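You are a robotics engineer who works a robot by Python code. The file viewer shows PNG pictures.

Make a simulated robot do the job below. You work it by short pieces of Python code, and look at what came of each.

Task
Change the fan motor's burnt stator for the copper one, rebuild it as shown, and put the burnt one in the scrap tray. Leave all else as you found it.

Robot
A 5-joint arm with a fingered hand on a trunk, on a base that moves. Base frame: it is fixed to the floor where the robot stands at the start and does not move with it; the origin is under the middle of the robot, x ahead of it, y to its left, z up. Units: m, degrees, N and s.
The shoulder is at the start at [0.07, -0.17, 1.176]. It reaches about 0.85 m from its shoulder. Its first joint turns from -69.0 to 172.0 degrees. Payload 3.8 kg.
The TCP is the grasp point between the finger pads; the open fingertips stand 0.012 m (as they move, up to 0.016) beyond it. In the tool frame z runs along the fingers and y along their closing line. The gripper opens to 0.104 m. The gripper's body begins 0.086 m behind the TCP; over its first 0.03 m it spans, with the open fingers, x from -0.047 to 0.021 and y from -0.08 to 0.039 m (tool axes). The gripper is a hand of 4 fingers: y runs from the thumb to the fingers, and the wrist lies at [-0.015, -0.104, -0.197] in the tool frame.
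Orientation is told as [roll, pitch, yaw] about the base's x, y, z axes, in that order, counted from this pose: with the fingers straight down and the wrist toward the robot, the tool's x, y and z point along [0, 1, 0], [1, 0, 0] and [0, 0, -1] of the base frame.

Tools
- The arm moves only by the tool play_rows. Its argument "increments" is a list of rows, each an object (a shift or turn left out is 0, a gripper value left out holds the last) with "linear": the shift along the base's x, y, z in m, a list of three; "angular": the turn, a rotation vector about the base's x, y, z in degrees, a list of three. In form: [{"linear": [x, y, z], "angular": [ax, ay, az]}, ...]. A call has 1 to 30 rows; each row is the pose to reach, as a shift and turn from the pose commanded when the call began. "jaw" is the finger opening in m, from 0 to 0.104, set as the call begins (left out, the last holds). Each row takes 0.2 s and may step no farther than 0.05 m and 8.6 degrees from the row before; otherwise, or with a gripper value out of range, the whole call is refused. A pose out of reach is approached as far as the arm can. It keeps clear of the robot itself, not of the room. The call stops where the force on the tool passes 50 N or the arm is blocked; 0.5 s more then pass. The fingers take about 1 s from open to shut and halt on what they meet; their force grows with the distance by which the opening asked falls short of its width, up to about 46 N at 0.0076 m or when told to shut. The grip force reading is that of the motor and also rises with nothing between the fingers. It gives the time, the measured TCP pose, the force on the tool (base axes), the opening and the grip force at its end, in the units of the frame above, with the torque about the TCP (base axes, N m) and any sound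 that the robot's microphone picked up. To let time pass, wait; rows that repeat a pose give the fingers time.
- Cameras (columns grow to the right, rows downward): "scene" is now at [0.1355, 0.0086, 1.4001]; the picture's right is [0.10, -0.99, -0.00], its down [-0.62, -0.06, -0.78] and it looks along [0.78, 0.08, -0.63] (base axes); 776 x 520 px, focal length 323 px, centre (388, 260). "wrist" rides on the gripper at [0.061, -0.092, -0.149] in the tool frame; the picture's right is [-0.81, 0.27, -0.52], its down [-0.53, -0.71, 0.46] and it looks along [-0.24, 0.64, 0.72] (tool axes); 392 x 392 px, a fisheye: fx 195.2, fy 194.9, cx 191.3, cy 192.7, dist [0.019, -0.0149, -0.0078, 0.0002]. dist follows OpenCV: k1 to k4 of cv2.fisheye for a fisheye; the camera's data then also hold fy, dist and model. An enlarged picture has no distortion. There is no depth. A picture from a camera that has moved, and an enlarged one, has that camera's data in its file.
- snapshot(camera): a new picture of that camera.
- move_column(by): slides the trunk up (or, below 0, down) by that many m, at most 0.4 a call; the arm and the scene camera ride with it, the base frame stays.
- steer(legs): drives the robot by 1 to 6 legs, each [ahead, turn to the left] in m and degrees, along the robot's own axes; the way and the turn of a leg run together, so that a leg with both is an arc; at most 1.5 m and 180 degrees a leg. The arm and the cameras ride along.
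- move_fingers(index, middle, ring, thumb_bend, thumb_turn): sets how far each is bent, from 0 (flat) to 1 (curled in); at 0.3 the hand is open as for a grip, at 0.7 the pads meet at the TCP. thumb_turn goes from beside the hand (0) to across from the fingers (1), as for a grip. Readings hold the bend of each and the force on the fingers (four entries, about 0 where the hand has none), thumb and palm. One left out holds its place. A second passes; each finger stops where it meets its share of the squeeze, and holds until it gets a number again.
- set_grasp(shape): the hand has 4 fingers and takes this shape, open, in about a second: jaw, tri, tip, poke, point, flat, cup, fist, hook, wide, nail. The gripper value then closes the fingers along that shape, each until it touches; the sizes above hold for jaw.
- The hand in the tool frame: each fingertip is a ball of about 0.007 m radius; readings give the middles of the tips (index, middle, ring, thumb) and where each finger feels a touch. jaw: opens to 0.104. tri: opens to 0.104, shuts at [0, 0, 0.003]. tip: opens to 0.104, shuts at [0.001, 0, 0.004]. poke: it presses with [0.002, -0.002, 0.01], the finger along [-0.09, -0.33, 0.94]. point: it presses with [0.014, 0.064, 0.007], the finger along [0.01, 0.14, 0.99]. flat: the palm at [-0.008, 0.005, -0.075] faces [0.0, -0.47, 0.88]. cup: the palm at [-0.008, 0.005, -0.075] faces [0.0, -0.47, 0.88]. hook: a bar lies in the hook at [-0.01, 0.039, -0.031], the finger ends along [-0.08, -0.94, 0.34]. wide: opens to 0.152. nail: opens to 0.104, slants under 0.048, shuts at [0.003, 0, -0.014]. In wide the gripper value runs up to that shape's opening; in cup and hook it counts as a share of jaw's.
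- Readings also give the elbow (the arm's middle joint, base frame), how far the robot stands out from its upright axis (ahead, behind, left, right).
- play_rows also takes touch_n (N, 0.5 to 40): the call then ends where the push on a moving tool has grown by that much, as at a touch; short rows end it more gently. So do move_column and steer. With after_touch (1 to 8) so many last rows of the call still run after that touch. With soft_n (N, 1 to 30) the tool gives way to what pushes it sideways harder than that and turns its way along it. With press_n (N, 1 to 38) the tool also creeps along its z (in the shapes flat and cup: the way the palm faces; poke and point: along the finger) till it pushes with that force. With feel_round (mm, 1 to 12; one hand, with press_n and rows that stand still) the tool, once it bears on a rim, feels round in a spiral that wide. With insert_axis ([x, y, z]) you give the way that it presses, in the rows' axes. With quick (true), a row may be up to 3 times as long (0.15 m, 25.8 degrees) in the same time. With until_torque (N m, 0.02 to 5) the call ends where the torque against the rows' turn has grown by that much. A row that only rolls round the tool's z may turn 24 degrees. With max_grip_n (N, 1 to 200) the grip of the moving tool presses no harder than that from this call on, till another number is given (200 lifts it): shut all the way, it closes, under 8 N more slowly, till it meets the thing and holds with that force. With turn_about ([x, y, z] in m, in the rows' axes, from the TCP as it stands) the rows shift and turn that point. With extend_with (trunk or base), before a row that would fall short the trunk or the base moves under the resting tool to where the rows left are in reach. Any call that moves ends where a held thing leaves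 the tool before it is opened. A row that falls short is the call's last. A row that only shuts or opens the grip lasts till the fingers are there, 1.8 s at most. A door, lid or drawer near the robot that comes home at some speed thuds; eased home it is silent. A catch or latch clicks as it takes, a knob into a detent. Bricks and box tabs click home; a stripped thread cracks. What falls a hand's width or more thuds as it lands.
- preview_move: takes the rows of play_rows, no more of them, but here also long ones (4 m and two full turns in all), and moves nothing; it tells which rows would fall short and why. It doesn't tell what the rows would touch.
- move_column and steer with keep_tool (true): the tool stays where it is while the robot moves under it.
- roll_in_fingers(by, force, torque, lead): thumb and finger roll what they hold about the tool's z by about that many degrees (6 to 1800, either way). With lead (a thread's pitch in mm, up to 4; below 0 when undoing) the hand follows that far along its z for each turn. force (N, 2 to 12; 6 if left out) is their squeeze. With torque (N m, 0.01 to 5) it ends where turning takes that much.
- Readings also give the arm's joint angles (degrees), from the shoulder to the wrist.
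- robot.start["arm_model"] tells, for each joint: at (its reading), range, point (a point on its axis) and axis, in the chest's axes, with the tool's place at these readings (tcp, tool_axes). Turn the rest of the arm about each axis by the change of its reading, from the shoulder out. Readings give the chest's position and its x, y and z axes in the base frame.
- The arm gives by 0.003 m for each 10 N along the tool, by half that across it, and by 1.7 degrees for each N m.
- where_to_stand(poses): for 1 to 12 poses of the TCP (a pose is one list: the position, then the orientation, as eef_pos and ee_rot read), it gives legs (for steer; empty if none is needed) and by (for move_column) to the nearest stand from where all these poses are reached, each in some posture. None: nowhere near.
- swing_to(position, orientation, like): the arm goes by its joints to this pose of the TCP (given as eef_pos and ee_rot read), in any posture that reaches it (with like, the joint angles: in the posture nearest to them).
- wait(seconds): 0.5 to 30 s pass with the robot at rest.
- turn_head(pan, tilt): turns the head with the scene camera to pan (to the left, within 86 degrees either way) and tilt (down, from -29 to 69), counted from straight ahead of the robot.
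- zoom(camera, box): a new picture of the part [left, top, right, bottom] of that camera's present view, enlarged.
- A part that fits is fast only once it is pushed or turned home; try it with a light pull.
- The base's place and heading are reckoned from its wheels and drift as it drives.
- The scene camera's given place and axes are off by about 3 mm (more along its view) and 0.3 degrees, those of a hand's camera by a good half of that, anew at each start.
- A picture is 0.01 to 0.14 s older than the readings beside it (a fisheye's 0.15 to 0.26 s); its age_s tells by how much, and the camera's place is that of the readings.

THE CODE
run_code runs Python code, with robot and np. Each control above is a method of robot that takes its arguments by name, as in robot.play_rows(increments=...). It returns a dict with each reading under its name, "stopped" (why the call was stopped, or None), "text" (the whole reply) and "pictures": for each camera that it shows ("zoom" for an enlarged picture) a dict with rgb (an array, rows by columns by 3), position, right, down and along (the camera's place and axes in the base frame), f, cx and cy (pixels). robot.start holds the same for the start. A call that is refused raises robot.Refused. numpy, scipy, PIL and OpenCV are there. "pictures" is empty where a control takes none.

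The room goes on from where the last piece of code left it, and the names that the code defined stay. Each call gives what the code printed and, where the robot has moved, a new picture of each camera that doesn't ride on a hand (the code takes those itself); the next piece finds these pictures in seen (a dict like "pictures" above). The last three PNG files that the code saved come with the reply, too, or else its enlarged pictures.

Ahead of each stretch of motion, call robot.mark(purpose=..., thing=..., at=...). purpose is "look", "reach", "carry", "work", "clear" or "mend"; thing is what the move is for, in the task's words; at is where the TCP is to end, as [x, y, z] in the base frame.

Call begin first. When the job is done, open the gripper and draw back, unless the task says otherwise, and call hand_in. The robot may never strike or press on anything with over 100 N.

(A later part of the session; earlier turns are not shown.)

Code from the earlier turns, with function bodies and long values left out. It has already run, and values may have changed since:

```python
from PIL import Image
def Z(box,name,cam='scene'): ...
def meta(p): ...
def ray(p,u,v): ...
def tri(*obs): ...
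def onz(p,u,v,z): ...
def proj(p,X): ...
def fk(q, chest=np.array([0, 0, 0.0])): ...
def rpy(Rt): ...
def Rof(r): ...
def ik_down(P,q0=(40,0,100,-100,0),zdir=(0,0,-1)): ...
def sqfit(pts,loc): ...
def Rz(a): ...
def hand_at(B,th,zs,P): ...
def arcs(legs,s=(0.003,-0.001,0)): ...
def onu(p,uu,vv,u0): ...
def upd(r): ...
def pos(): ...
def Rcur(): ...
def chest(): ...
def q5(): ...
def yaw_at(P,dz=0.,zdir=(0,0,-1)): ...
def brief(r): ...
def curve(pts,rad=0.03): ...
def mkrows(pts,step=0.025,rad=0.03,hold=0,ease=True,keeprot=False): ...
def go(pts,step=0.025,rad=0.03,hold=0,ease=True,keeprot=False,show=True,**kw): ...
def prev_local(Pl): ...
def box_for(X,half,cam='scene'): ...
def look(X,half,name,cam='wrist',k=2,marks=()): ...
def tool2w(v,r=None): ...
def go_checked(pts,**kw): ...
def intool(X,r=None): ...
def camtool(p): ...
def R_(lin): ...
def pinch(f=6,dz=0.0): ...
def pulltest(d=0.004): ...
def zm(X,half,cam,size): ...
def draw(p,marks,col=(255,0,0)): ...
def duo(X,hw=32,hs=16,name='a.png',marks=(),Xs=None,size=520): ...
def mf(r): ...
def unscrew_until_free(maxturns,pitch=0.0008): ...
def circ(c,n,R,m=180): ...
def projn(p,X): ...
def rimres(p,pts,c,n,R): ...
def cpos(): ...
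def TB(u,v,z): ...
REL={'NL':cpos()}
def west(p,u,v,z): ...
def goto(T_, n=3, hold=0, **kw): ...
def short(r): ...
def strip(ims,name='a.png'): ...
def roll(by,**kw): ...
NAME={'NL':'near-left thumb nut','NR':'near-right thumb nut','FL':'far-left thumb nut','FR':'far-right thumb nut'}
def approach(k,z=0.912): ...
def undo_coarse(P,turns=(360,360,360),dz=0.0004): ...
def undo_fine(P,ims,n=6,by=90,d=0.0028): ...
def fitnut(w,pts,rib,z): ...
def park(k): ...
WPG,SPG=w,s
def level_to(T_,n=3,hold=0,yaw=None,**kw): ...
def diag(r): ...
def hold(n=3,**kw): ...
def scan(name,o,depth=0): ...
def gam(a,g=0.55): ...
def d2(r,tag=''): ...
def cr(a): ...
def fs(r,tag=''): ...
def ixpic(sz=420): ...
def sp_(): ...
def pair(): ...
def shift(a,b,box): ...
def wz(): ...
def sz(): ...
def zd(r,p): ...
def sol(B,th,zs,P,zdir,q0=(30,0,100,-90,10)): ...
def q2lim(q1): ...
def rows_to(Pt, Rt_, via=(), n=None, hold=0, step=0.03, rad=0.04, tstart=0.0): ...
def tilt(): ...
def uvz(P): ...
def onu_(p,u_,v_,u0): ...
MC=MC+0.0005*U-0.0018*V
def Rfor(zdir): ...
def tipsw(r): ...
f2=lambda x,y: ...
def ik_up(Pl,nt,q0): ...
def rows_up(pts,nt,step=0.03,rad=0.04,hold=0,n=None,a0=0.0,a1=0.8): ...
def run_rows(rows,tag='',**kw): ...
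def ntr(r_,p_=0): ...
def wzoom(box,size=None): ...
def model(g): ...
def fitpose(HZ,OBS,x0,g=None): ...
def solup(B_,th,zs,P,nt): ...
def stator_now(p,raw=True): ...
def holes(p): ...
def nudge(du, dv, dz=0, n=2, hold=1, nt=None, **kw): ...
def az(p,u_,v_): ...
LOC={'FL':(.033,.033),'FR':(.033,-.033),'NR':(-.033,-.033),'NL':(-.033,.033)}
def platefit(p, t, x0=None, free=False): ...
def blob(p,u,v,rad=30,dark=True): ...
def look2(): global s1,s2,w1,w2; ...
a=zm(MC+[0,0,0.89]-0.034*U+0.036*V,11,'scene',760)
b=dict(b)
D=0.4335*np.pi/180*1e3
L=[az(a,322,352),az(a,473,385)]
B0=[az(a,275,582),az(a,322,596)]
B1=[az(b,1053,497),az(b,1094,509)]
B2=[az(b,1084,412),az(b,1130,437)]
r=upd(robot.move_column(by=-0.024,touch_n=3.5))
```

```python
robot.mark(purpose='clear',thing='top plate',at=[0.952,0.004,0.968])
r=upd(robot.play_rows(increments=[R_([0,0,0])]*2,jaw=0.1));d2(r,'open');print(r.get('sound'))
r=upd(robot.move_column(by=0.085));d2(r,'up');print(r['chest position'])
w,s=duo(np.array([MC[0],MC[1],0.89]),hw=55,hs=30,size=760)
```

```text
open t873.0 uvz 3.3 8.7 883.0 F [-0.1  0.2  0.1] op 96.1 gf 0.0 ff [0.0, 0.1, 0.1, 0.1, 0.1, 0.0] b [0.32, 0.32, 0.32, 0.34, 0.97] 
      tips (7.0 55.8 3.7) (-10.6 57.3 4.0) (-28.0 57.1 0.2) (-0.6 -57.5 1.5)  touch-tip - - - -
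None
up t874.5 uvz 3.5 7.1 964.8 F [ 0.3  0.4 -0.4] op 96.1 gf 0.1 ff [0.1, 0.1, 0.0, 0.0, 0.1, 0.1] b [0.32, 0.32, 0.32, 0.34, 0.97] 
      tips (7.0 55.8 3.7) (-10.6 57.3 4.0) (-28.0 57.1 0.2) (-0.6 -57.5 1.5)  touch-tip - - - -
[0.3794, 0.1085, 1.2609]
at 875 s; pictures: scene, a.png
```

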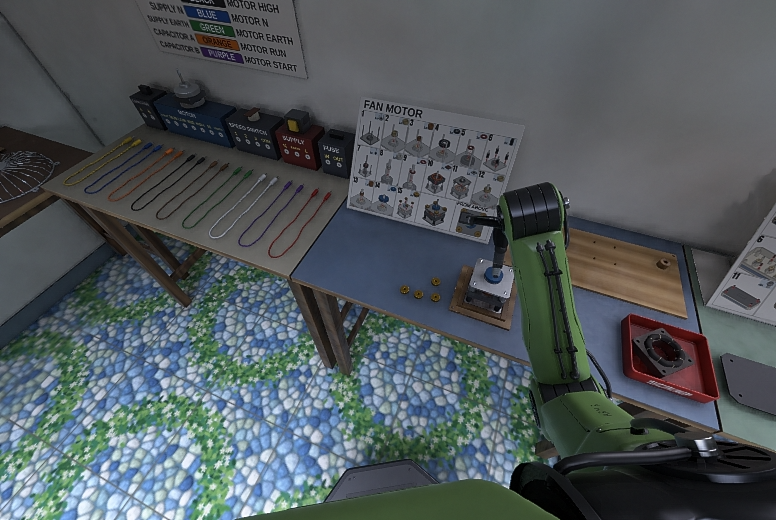

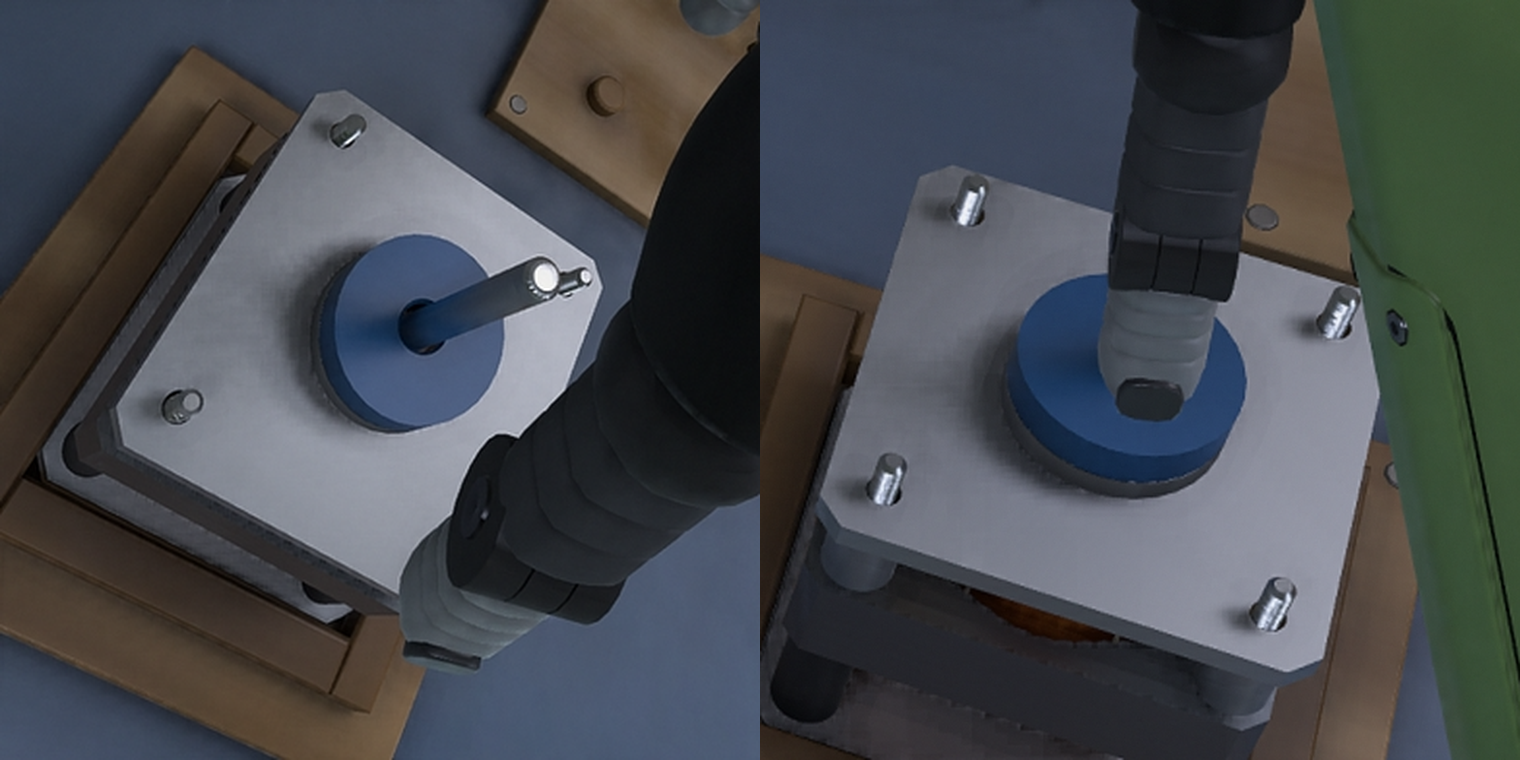

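```python
WB,SB=w,s
ts={'FL':(975,183),'FR':(1347,295),'NR':(1281,586),'NL':(893,462)}
th_={'FL':(967,214),'FR':(1334,326),'NR':(1268,617),'NL':(884,492)}
tw={'FL':(356,124),'FR':(585,275),'NL':(192,400)}
for nm,p,t,z in(('scene tips',SB,ts,0.8905),('scene holes',SB,th_,0.882),('wrist tips',WB,tw,0.8905)):
    o,a,sc,res=sqfit([onz(p,*t[k],z) for k in t],[LOC[k] for k in t]);print(z,nm,uvz(np.r_[o,z]).round(1),round(a,1),round(sc,4),res.round(2))
for k in ts:
    T=onz(SB,*ts[k],0.8905);print(k,T.round(4),'stick out',(0.8905-onu_(SB,*th_[k],uvz(T)[0]/1e3)[2]).round(4))
sn=zm(np.array([0.935,0.15,0.81]),26,'scene',900)
so=SPG['rgb'];so=np.array(Image.fromarray(so).resize((900,900)))
Image.fromarray(np.hstack([draw(sn,[REL[k] for k in('NL','NR','FL','FR')]),so])).save('a.png')
```

```text
0.8905 scene tips [ -1.4   3.1 890.5] -10.6 0.9938 [0.2  0.22 0.11 0.07]
0.882 scene holes [ -1.8   2.7 882. ] -10.8 0.9939 [0.09 0.06 0.03 0.08]
0.8905 wrist tips [ -2.7   1.2 890.5] -10.4 1.0025 [0.37 0.26 0.26]
FL [0.9856 0.0258 0.8905] stick out 0.0088
FR [ 0.9735 -0.0391  0.8905] stick out 0.0091
NR [ 0.9092 -0.0267  0.8905] stick out 0.0094
NL [0.9213 0.0377 0.8905] stick out 0.009
at 875 s; pictures: a.png
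```

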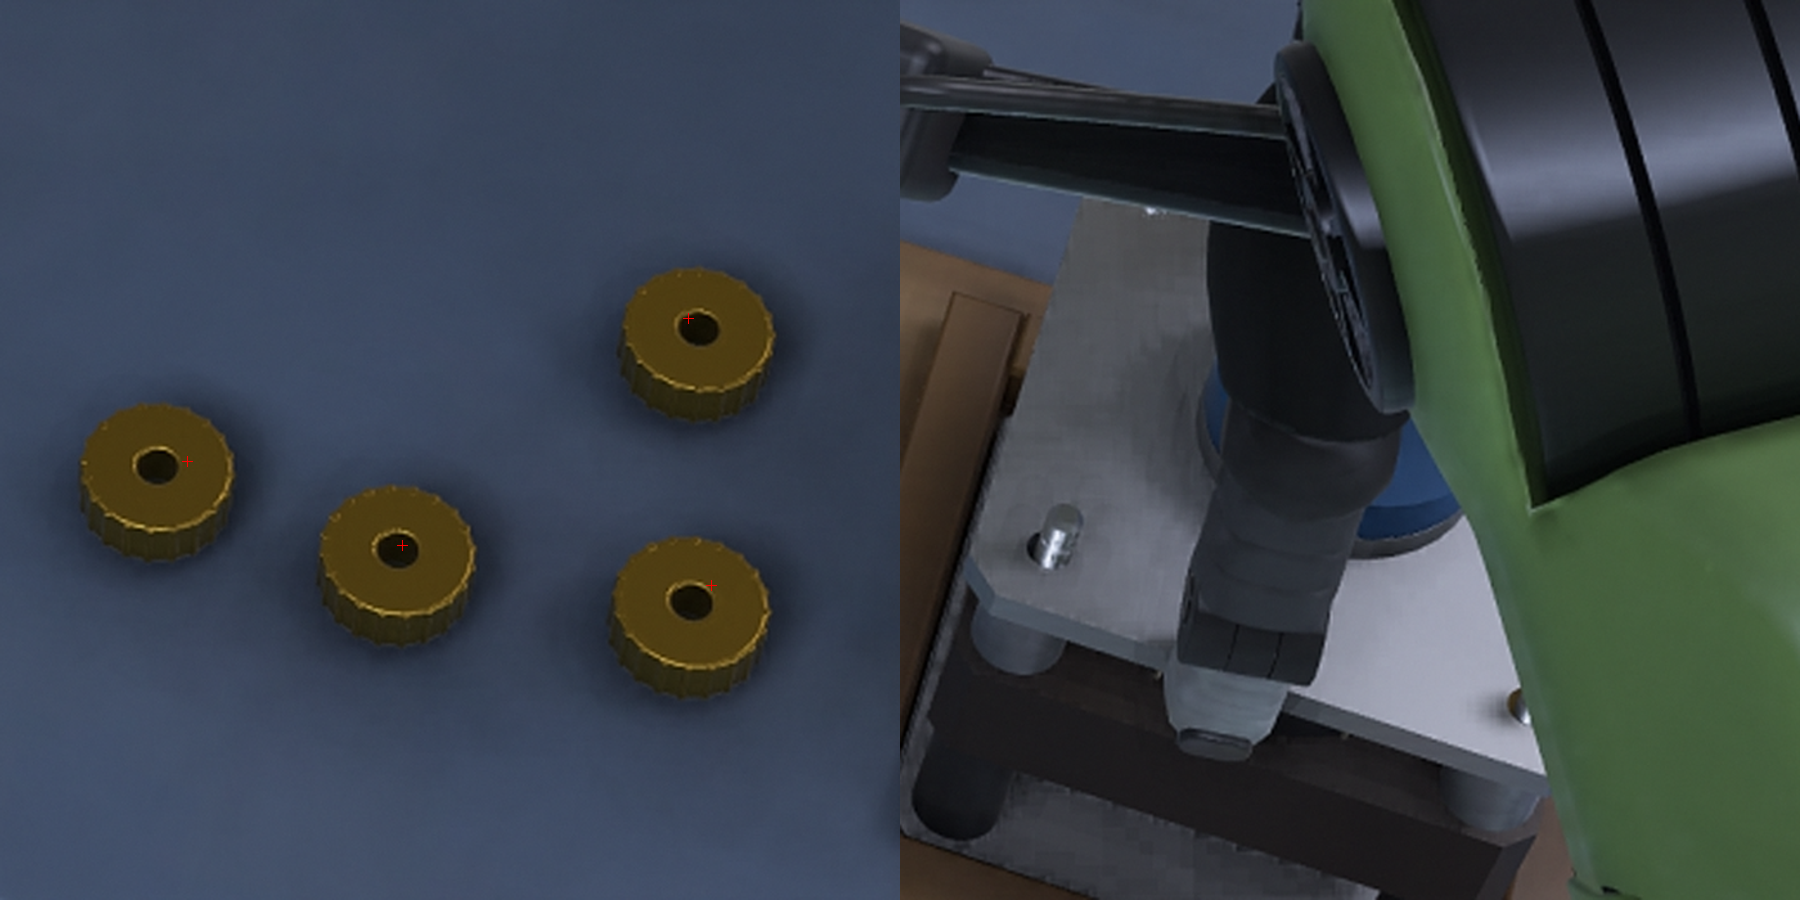

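```python
NT={k:onz(sn,*v,0.813) for k,v in {'FR':(698,328),'FL':(691,601),'NR':(397,550),'NL':(157,466)}.items()}
BS={k:onz(SB,*ts[k],0.8905) for k in ts}
print(NT,NAME)
def to_nut(k,z=0.828,off=(0,-0.001,0)):
    Q=NT[k]+off;p0=pos()
    robot.mark(purpose='reach',thing='brass thumb nut',at=[Q[0],Q[1],0.8135])
    mid=p0+(Q-p0)*0.55
    r=go_checked([[p0[0],p0[1],0.968],[mid[0],mid[1],0.968],[Q[0],Q[1],0.93],[Q[0],Q[1],z]][(1 if p0[2]>0.96 else 0):],step=0.032,rad=0.03,hold=2,show=False,jaw=0.034);d2(r,'over nut');print(r['ee_rot'])
    return duo(NT[k],hw=34,hs=14,size=700,marks=[cpos()*[1,1,0]+[0,0,0.813]])
robot.mark(purpose='reach',thing='brass thumb nut',at=[*NT['FR'][:2],0.8135])
r=upd(robot.set_grasp(shape='tip'));d2(r,'tip')
w,s=to_nut('FR')
```

```text
{'FR': array([0.9598, 0.1185, 0.813 ]), 'FL': array([0.9148, 0.1142, 0.813 ]), 'NR': array([0.9147, 0.1546, 0.813 ]), 'NL': array([0.9214, 0.1892, 0.813 ])} {'NL': 'near-left thumb nut', 'NR': 'near-right thumb nut', 'FL': 'far-left thumb nut', 'FR': 'far-right thumb nut'}
tip t875.4 uvz 2.8 7.2 966.8 F [ 0.1 -0.1  0.1] op 93.5 gf 0.0 ff [0.0, 0.0, 0.1, 0.0, 0.1, 0.0] b [0.31, 0.9, 0.92, 0.33, 0.98] 
      tips (-0.1 58.7 1.6) (-9.0 -2.9 -42.7) (-24.6 -6.2 -50.7) (0.7 -58.7 1.7)  touch-tip - - - -
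over nut t879.4 uvz -11.2 121.0 828.3 F [ 0.5  0.2 -0.1] op 33.9 gf 0.1 ff [0.0, 0.1, 0.0, 0.0, 0.1, 0.0] b [0.57, 0.93, 0.95, 0.57, 1.0] 
      tips (0.0 24.3 3.7) (-7.6 -3.0 -46.6) (-25.8 -6.9 -55.7) (-0.4 -25.0 2.8)  touch-tip - - - -
[-0.1, 0.0, 13.7]
at 879 s; pictures: scene, a.png
```

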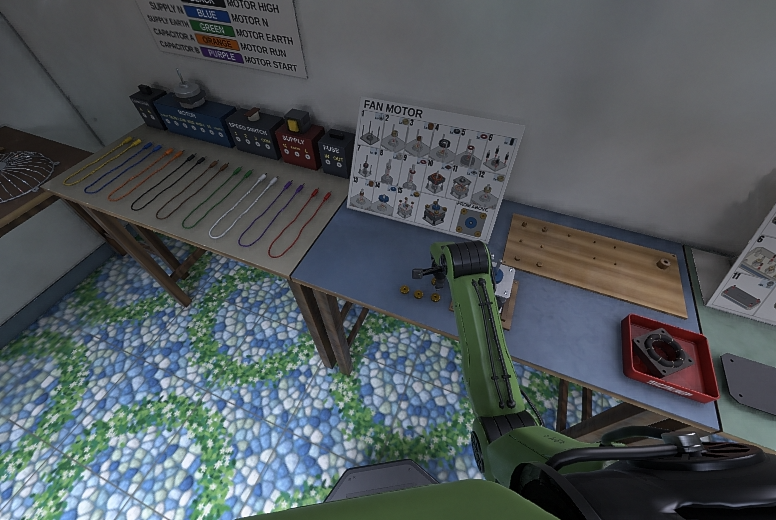

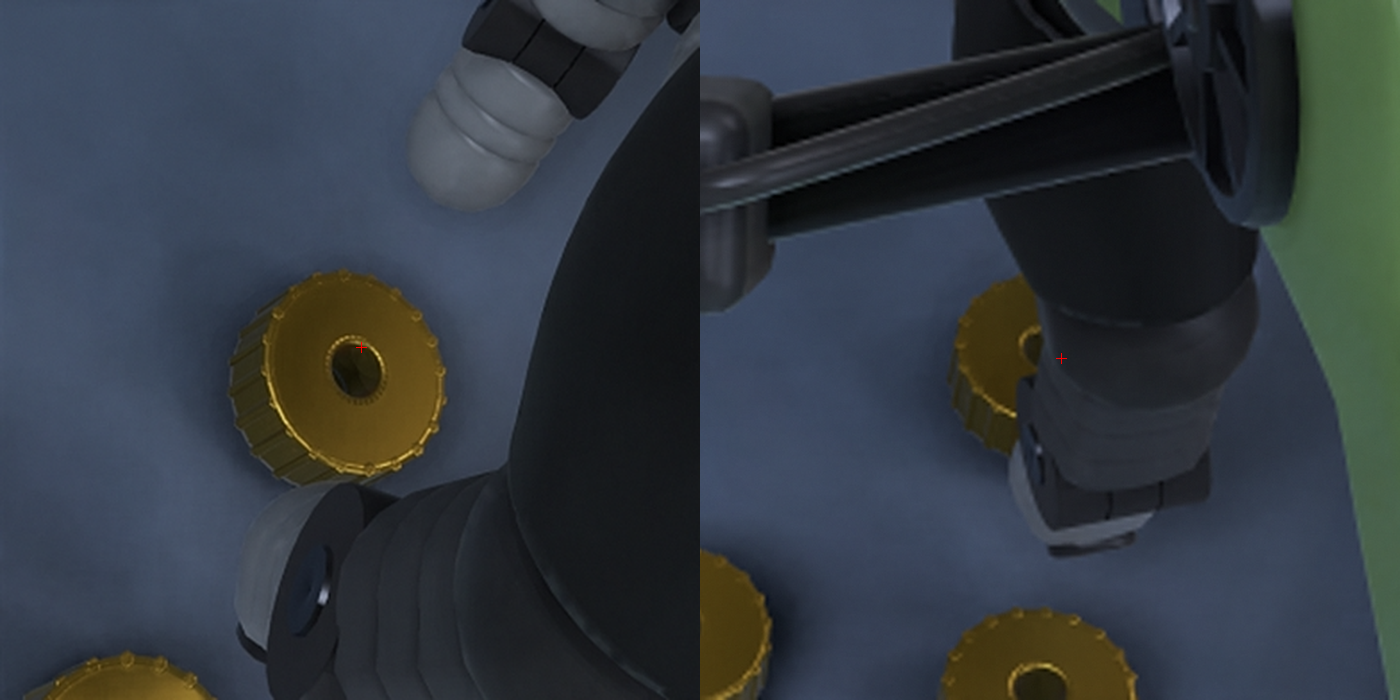

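```python
def nut_at(w,px,z=0.813):
    X=west(w,*px,z);a,e=camtool(w);c=cpos()
    print('nut',X.round(4),'cam tcp',a.round(4),'cpos',c.round(4),'in tool mm',(Rof(e).T@(X-a)*1e3).round(1))
    return X-a*[1,1,0]+c*[1,1,0]
X=nut_at(w,(357,370))
print(X-cpos())
```

```text
nut [0.9591 0.1159 0.813 ] cam tcp [0.9587 0.1164 0.8291] cpos [0.9588 0.1168 0.8283] in tool mm [-0.5  0.3 16.1]
[ 0.0004 -0.0005 -0.0153]
at 879 s; pictures: none, as the robot has not moved
```

```python
def pick_nut(X,z=0.8133,lift=True):
    r=goto([X[0],X[1],z],n=2);d2(r,'down')
    r=pinch(6);d2(r,'pinch')
    return r
r=pick_nut(X)
w,s=duo(pos(),hw=30,hs=14,size=700)
```

```text
down t880.3 uvz -12.5 121.1 813.3 F [-0.5  0.2  0.1] op 33.9 gf 0.0 ff [0.0, 0.1, 0.0, 0.1, 0.0, 0.1] b [0.57, 0.93, 0.95, 0.57, 1.0] 
      tips (0.0 24.3 3.7) (-7.6 -3.0 -46.6) (-25.8 -6.9 -55.7) (-0.4 -25.0 2.8)  touch-tip - - - -
pinch t882.0 uvz -9.2 123.0 812.9 F [ 0.2 -0.   0.1] op 18.1 gf 3.1 ff [3.1, 0.0, 0.0, 0.0, 2.9, 0.0] b [0.64, 0.98, 1.0, 0.62, 1.0] 
      tips (0.2 15.6 3.8) (-8.0 -2.6 -54.1) (-24.3 -6.0 -61.4) (0.1 -17.0 3.4)  touch-tip (-0.5 -5.7 0.6) - - (-1.9 5.5 -1.0)
at 882 s; pictures: scene, a.png
```

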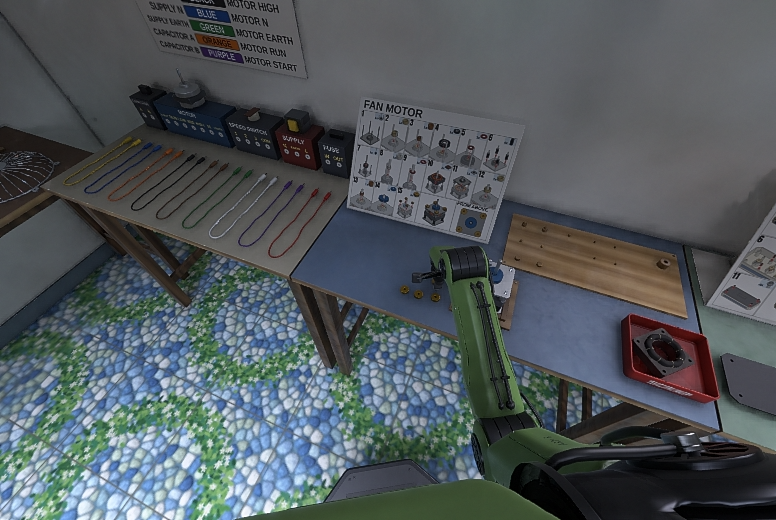

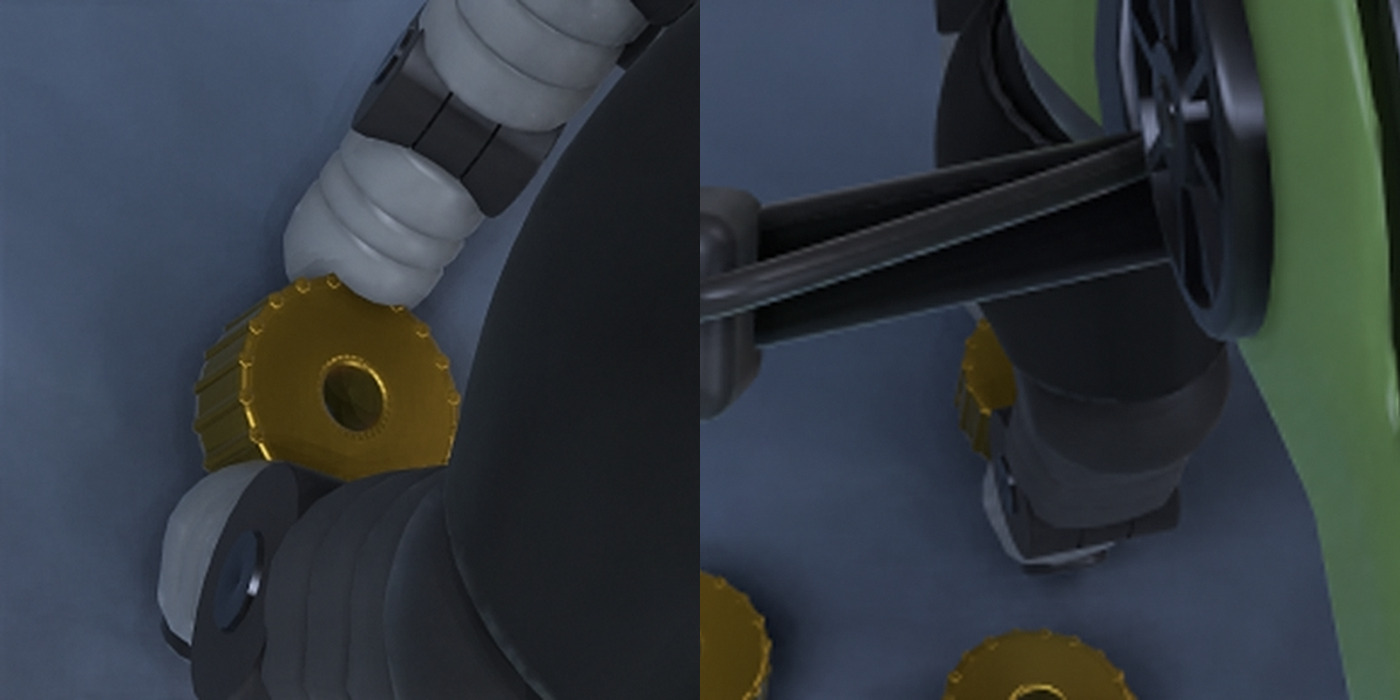

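```python
def inhand(w,px,zt=0.0008):
    # top centre of the held nut in the tool frame (raw wrist camera), on the plane zt
    a,e=camtool(w);R=Rof(e);o,d=ray(w,*px);o=R.T@(o-a);d=R.T@d;return o+d*(zt-o[2])/d[2]
NH=inhand(w,(356,397));print(NH*1e3)
BW={k:onz(WB,*tw[k],0.8905) for k in tw}
BW['NR']=BW['NL']+BW['FR']-BW['FL']
print(BW)
def to_bolt(k,NH,z=0.93):
    B=BW[k];R=Rof(yaw_at(B+[0,0,0.02])[0]);T=B-R@NH;T[2]=z;p0=pos()
    robot.mark(purpose='carry',thing='brass thumb nut',at=[T[0],T[1],0.897])
    r=go_checked([[p0[0],p0[1],0.972],[T[0],T[1],0.972],T],step=0.032,rad=0.03,hold=2,show=False);d2(r,'over bolt');print(r['ee_rot'],T)
    return duo(pos()-[0,0,0.018],hw=36,hs=16,size=760)
w,s=to_bolt('FR',NH)
```

```text
[-1.2577 -3.7052  0.8   ]
{'FL': array([0.9839, 0.0244, 0.8905]), 'FR': array([ 0.9725, -0.041 ,  0.8905]), 'NL': array([0.9194, 0.0364, 0.8905]), 'NR': array([ 0.908 , -0.029 ,  0.8905])}
over bolt t885.3 uvz 32.1 -33.4 930.2 F [ 0.2  0.4 -0.3] op 17.9 gf 2.6 ff [2.7, 0.0, 0.0, 0.1, 2.7, 0.0] b [0.63, 0.98, 0.99, 0.62, 1.0] 
      tips (0.2 15.6 3.8) (-8.0 -2.6 -54.1) (-26.5 -6.2 -61.2) (0.1 -17.0 3.4)  touch-tip (-1.0 -5.2 0.1) - - (-2.3 6.1 -0.5)
[0.0, -0.2, -25.3] [ 0.9764 -0.0413  0.93  ]
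at 885 s; pictures: scene, a.png
```

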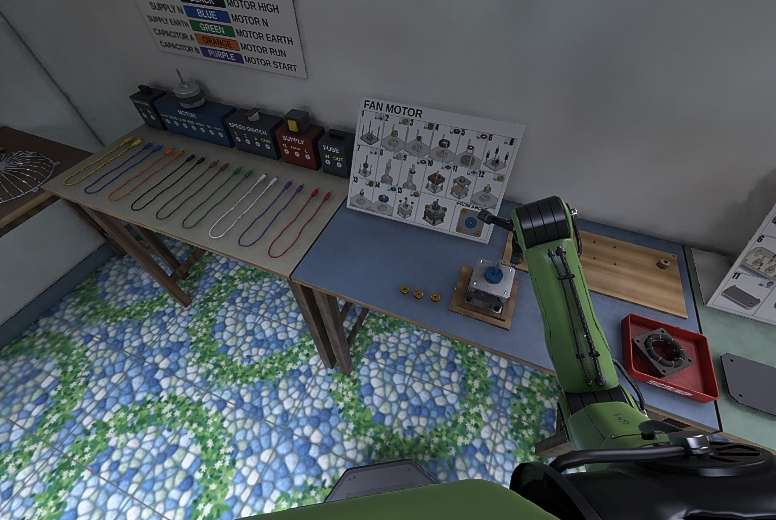

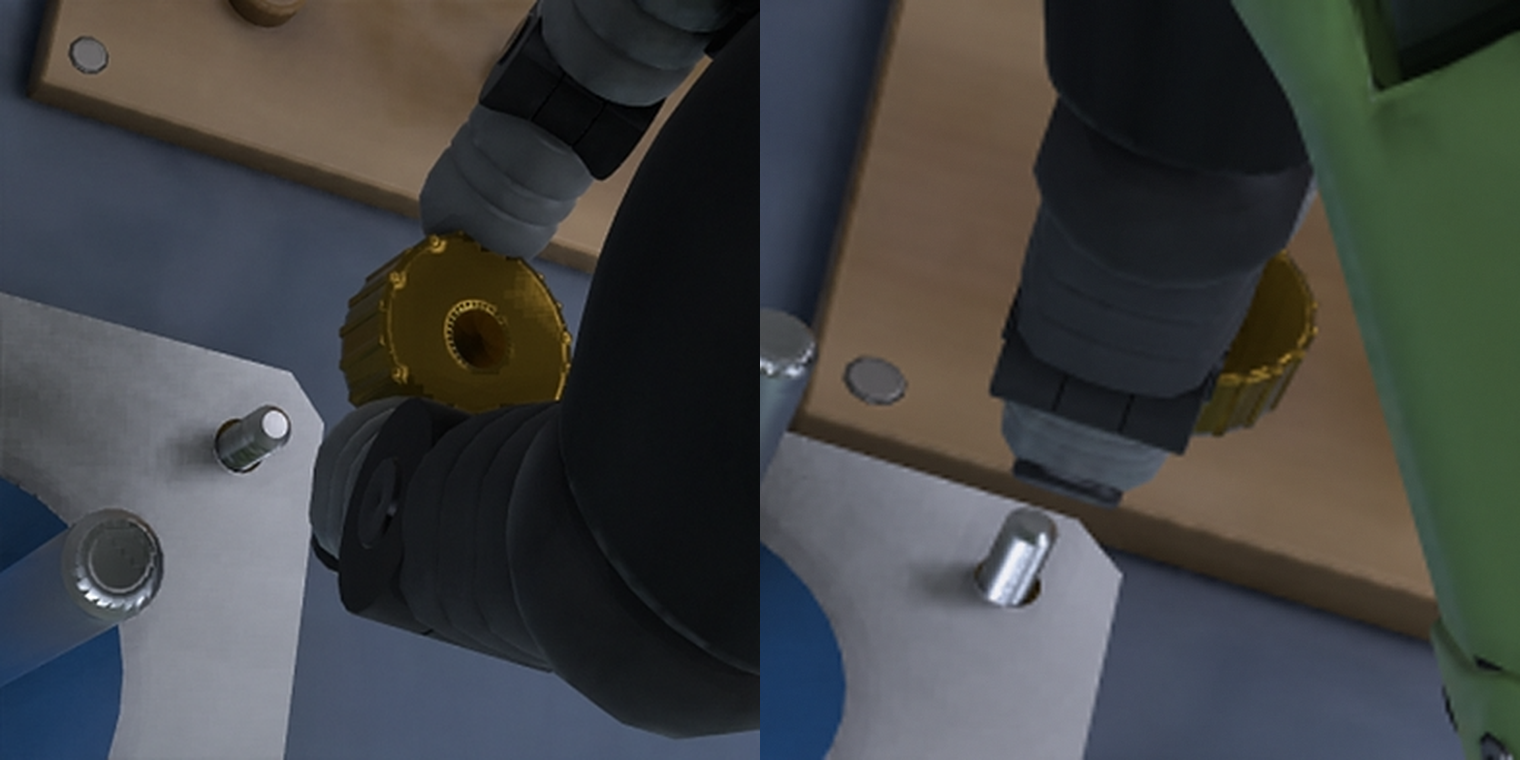

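```python
def align(w,pn,pb,s=None,edge=None,side=-1,sb=None,zt=0.0008,rn=0.0106):
    a,e=camtool(w);R=Rof(e);N=a+R@inhand(w,pn,zt);B=onz(w,*pb,0.8905)
    d=(B-N)[:2];print('in hand',(inhand(w,pn,zt)*1e3).round(1),'wrist: bolt-nut xy mm',(d*1e3).round(2),'bolt',B.round(4))
    o=w['position'];bw=(N-o)[:2];bw/=np.linalg.norm(bw);pw=np.array([-bw[1],bw[0]])
    A=[pw,bw*0.4];y=[d@pw,0.4*(d@bw)]
    print('  across wrist view %.2f along %.2f'%(d@pw*1e3,d@bw*1e3),'view dir',bw.round(2))
    if s is not None:
        o=s['position'];D=np.linalg.norm((N-o)[:2]);bs=(N-o)[:2]/D;ps=np.array([-bs[1],bs[0]])
        an=np.radians(az(s,*edge))-side*rn/D;ab=np.radians(np.mean([az(s,*q) for q in sb]))
        print('  across scene view %.2f (wrist says %.2f)'%((ab-an)*D*1e3,d@ps*1e3),'view dir',bs.round(2))
        A.append(ps);y.append((ab-an)*D)
    d=np.linalg.lstsq(np.array(A),np.array(y),rcond=None)[0];print('  best',(d*1e3).round(2));return np.r_[d,0]
dd=align(w,(479,335),(275,424),s,(1317,318),-1,[(1030,524),(1010,580)])
print(cpos(),pos())
```

```text
in hand [-0.9 -3.5  0.8] wrist: bolt-nut xy mm [2.14 2.74] bolt [ 0.9724 -0.0396  0.8905]
  across wrist view 3.23 along -1.31 view dir [ 0.5  -0.87]
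  across scene view 2.88 (wrist says 3.34) view dir [ 0.93 -0.36]
  best [2.29 2.32]
[ 0.9738 -0.0428  0.93  ] [ 0.9737 -0.0425  0.9302]
at 885 s; pictures: none, as the robot has not moved
```

```python
T=cpos()+dd;T[2]=0.9065
r=goto(T,n=3,hold=2);d2(r,'low');print(T,cpos(),r['ee_rot'])
w0,s0=w,s
w,s=duo(pos()-[0,0,0.012],hw=36,hs=16,size=760)
```

```text
low t886.5 uvz 34.6 -28.5 905.8 F [ 0.1 -0.2 -0.9] op 15.6 gf 3.3 ff [2.4, 0.1, 0.0, 0.0, 2.4, 0.1] b [0.63, 0.97, 0.99, 0.64, 1.0] 
      tips (0.2 15.6 3.8) (-7.9 -2.7 -53.6) (-25.9 -6.0 -61.1) (0.6 -16.9 2.5)  touch-tip (-2.1 -5.3 -0.1) - - (-3.1 5.6 0.5)
[ 0.976  -0.0405  0.9065] [ 0.9778 -0.0395  0.9057] [0.0, 0.0, -23.3]
at 887 s; pictures: scene, a.png
```

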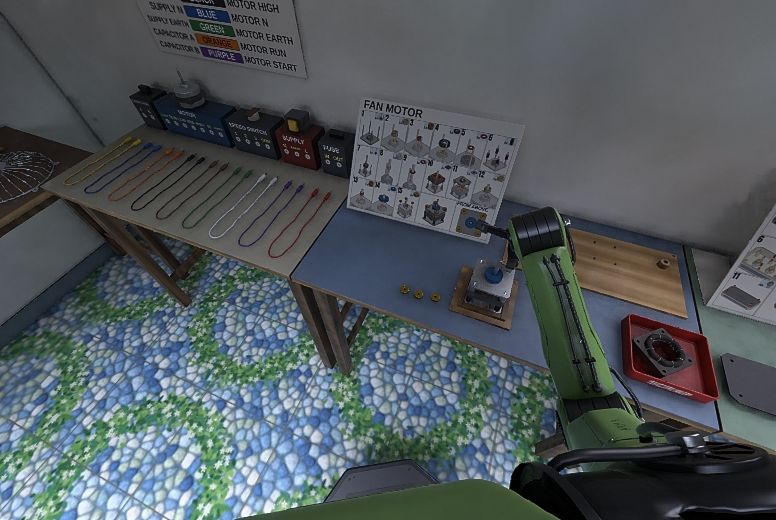

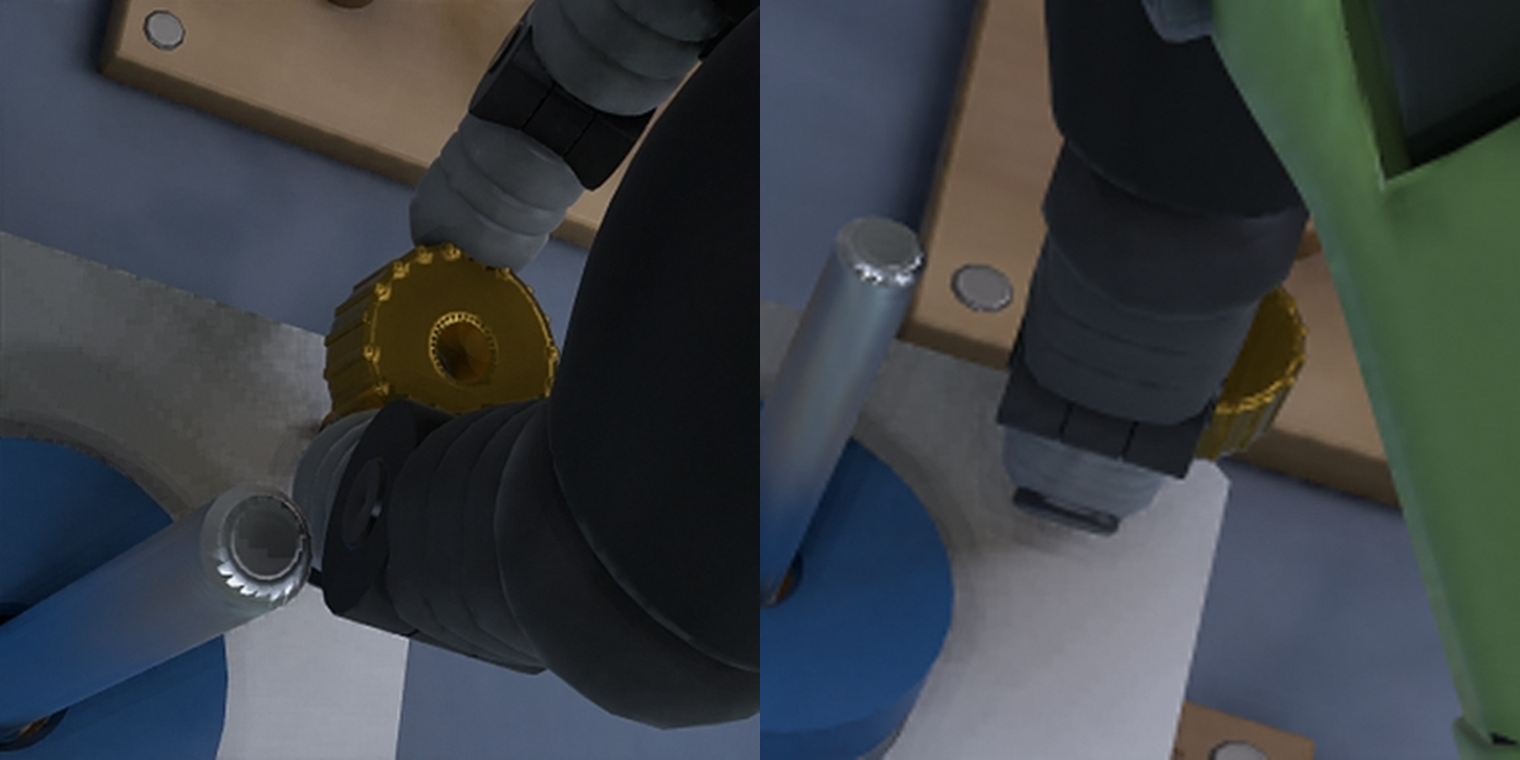

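```python
a,e=camtool(w);N=a+Rof(e)@inhand(w,(464,348));print('in hand',inhand(w,(464,348))*1e3)
sh0=onz(w0,120,558,0.9415);sh1=onz(w,265,537,0.9415);print(sh0,sh1)
b0=onz(w0,88,55,0.815);b1=onz(w,164,29,0.815);print(b0,b1)
B=onz(w0,275,424,0.8905)
print('bolt-nut raw',(B-N)[:2]*1e3,' by shaft',(B+sh1-sh0-N)[:2]*1e3,' by screw',(B+b1-b0-N)[:2]*1e3)
D=np.linalg.norm((N-s['position'])[:2])
ab=np.mean([az(s0,1030,524),az(s0,1010,580)]);cor=az(s,982,287)-az(s0,875,380)
print('scene across',np.radians(ab+cor-az(s,1307,350))*D*1e3-10.6,cor,' before',np.radians(ab-az(s0,1317,318))*D*1e3-10.6)
```

```text
in hand [-0.5042 -3.9973  0.8   ]
[ 0.9465 -0.0019  0.9415] [ 0.9466 -0.0019  0.9415]
[ 1.0531 -0.0457  0.815 ] [ 1.0535 -0.0455  0.815 ]
bolt-nut raw [-2.2546  0.0898]  by shaft [-2.1567  0.0501]  by screw [-1.9188  0.2443]
scene across -0.8750697798606879 -0.026294306592337335  before 2.9651352055361695
at 887 s; pictures: none, as the robot has not moved
```

```python
r=goto(cpos()+[-0.002,0,-0.001],n=1,hold=2);d2(r,'nudge');print(cpos())
w,s=duo(pos()-[0,0,0.012],hw=36,hs=16,size=760)
```

```text
nudge t887.2 uvz 34.5 -30.3 904.6 F [-0.2  0.1 -0.4] op 15.6 gf 2.8 ff [2.4, 0.0, 0.1, 0.0, 2.4, 0.1] b [0.63, 0.97, 0.99, 0.64, 1.0] 
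      tips (0.2 15.6 3.8) (-7.9 -2.7 -53.6) (-25.9 -6.0 -61.1) (0.6 -16.9 2.5)  touch-tip (-1.4 -5.6 -0.2) - - (-2.6 5.9 1.1)
[ 0.9761 -0.0403  0.9043]
at 887 s; pictures: scene, a.png
```

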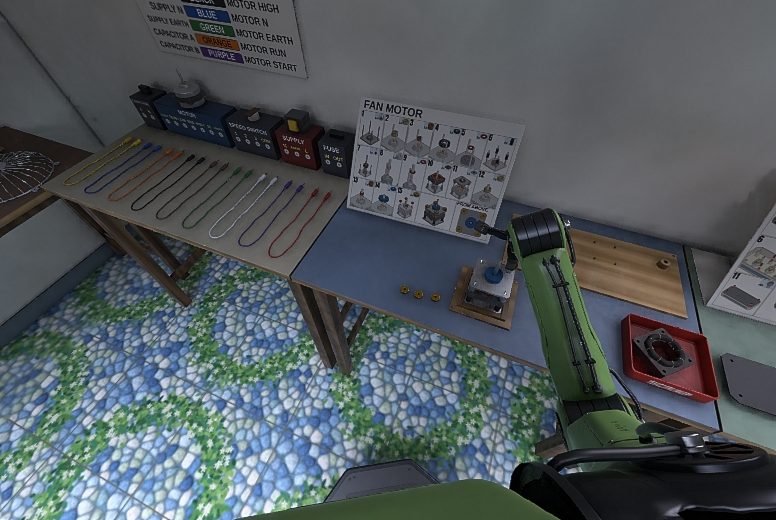

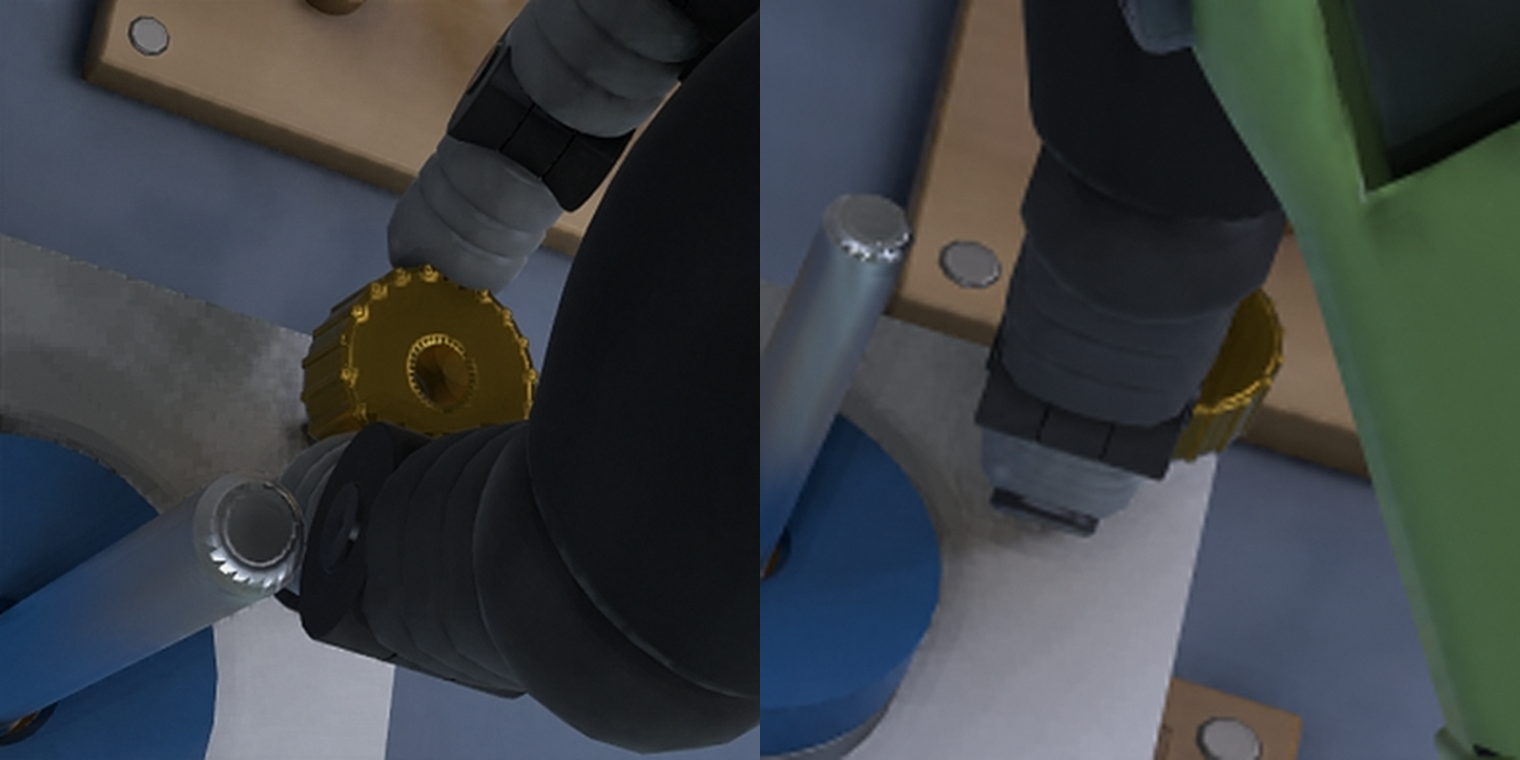

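```python
a,e=camtool(w);N=a+Rof(e)@inhand(w,(442,371));print('in hand',inhand(w,(442,371))*1e3)
sh1=onz(w,258,524,0.9415);b1=onz(w,149,36,0.815)
d=(B+sh1-sh0-N)[:2]*1e3
print('bolt-nut raw',(B-N)[:2]*1e3,' by shaft',d,' by screw',(B+b1-b0-N)[:2]*1e3)
cor=az(s,970,263)-az(s0,875,380)
print('scene across',np.radians(ab+cor-az(s,1282,352))*D*1e3-10.6)
if np.linalg.norm(d)<0.7:
    r=upd(robot.play_rows(increments=[R_([0,0,-0.0015*i]) for i in range(1,9)],touch_n=1.2));d2(r,'down');print(cpos(),r.get('sound'))
    w,s=duo(pos()-[0,0,0.006],hw=30,hs=14,size=760)
```

```text
in hand [-0.5143 -4.0585  0.8   ]
bolt-nut raw [ 0.7191 -0.0814]  by shaft [-0.1018 -0.523 ]  by screw [-0.316  -0.1872]
scene across -0.819451066304218
down t889.2 uvz 33.1 -30.1 896.1 F [ 0.2 -0.1 -0.7] op 15.4 gf 3.3 ff [2.6, 0.0, 0.0, 0.0, 2.5, 0.0] b [0.63, 0.97, 0.99, 0.64, 1.0] stopped in row 8: the force on the tool changed by as much as was asked; the commanded pose now lies on the row's line, as far along as the tool got
      tips (0.2 15.6 3.8) (-7.9 -2.7 -53.6) (-25.9 -6.0 -61.1) (0.6 -16.9 2.5)  touch-tip (-1.6 -5.1 0.1) - - (-1.6 6.5 0.5)
[ 0.9759 -0.0404  0.8965] None
at 889 s; pictures: scene, a.png
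```

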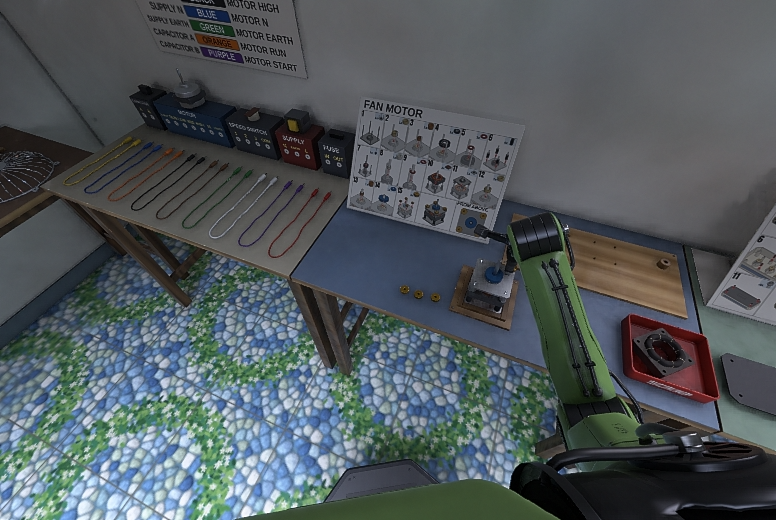

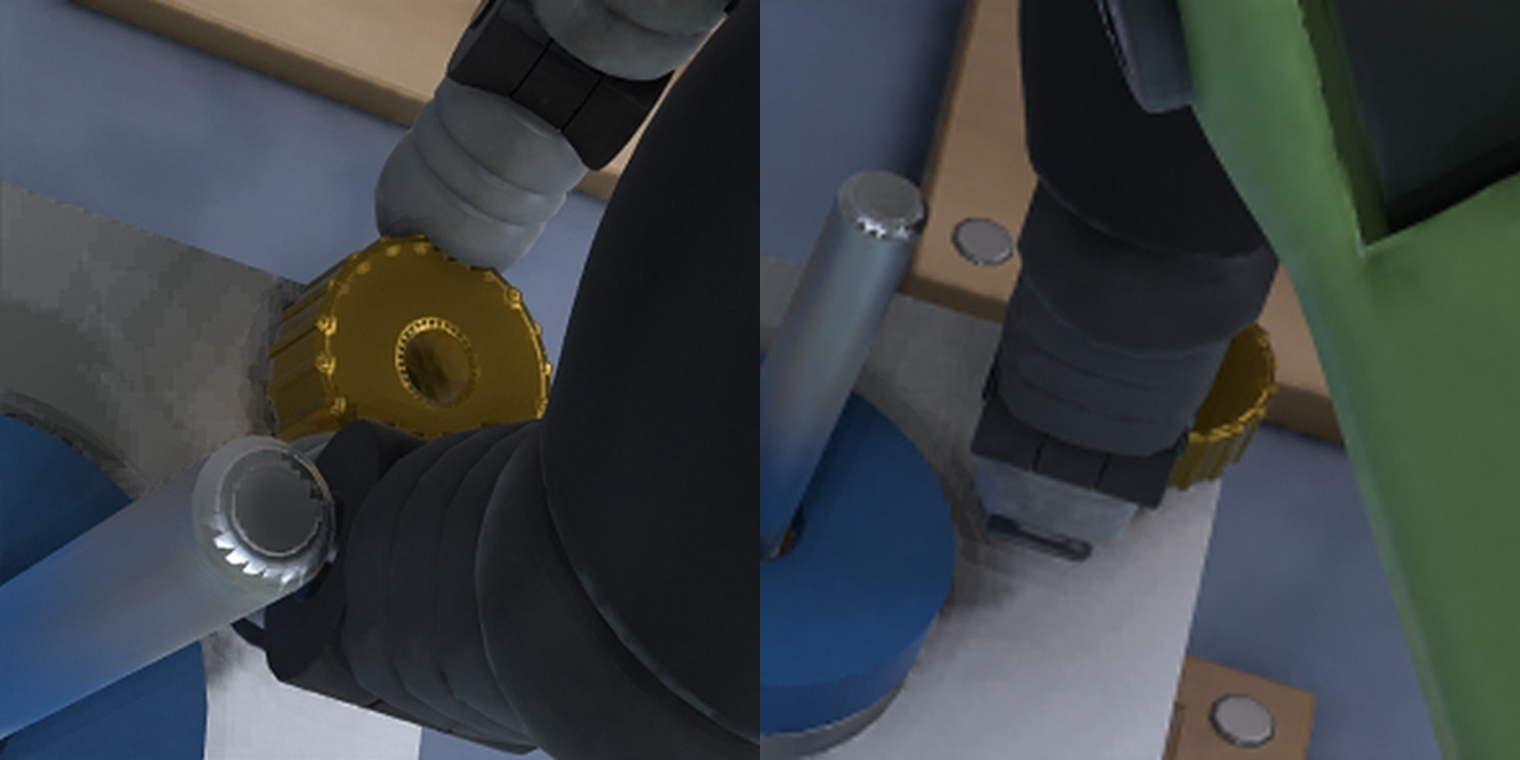

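```python
robot.mark(purpose='work',thing='brass thumb nut',at=[0.976,-0.0405,0.894])
r=upd(robot.play_rows(increments=[R_([0,0,-0.0008])]));d2(r,'bear')
r=roll(180,force=5);d2(r,'roll');print(r['text'].split('\n')[:2])
w,s=duo(np.array([0.974,-0.04,0.892]),hw=30,hs=14,size=760)
```

```text
bear t889.9 uvz 32.7 -29.6 896.1 F [0.1 1.  0.3] op 14.1 gf 2.9 ff [2.7, 0.0, 0.1, 0.0, 3.0, 0.0] b [0.63, 0.97, 0.99, 0.65, 1.0] 
      tips (0.9 15.3 4.4) (-7.9 -2.7 -53.6) (-25.9 -6.0 -61.1) (0.0 -15.5 3.2)  touch-tip (-3.2 -6.0 -0.9) - - (-1.6 4.2 -0.7)
roll None 179.0 5 [0.9752, -0.0392, 0.8971] [0.6, -0.5, -0.3] 0.025 []
roll t900.7 uvz 33.0 -29.9 897.1 F [ 0.6 -0.5 -0.3] op 25.0 gf 0.0 ff [0.0, 0.1, 0.0, 0.1, 0.0, 0.0] b [0.61, 0.92, 0.94, 0.63, 1.0] 
      tips (5.5 19.1 4.4) (-7.8 -2.6 -46.2) (-26.3 -6.1 -54.3) (-4.4 -19.8 2.6)  touch-tip - - - -
['t: 900.7', 'eef_pos: [0.9752, -0.0392, 0.8971]']
at 901 s; pictures: scene, a.png
```

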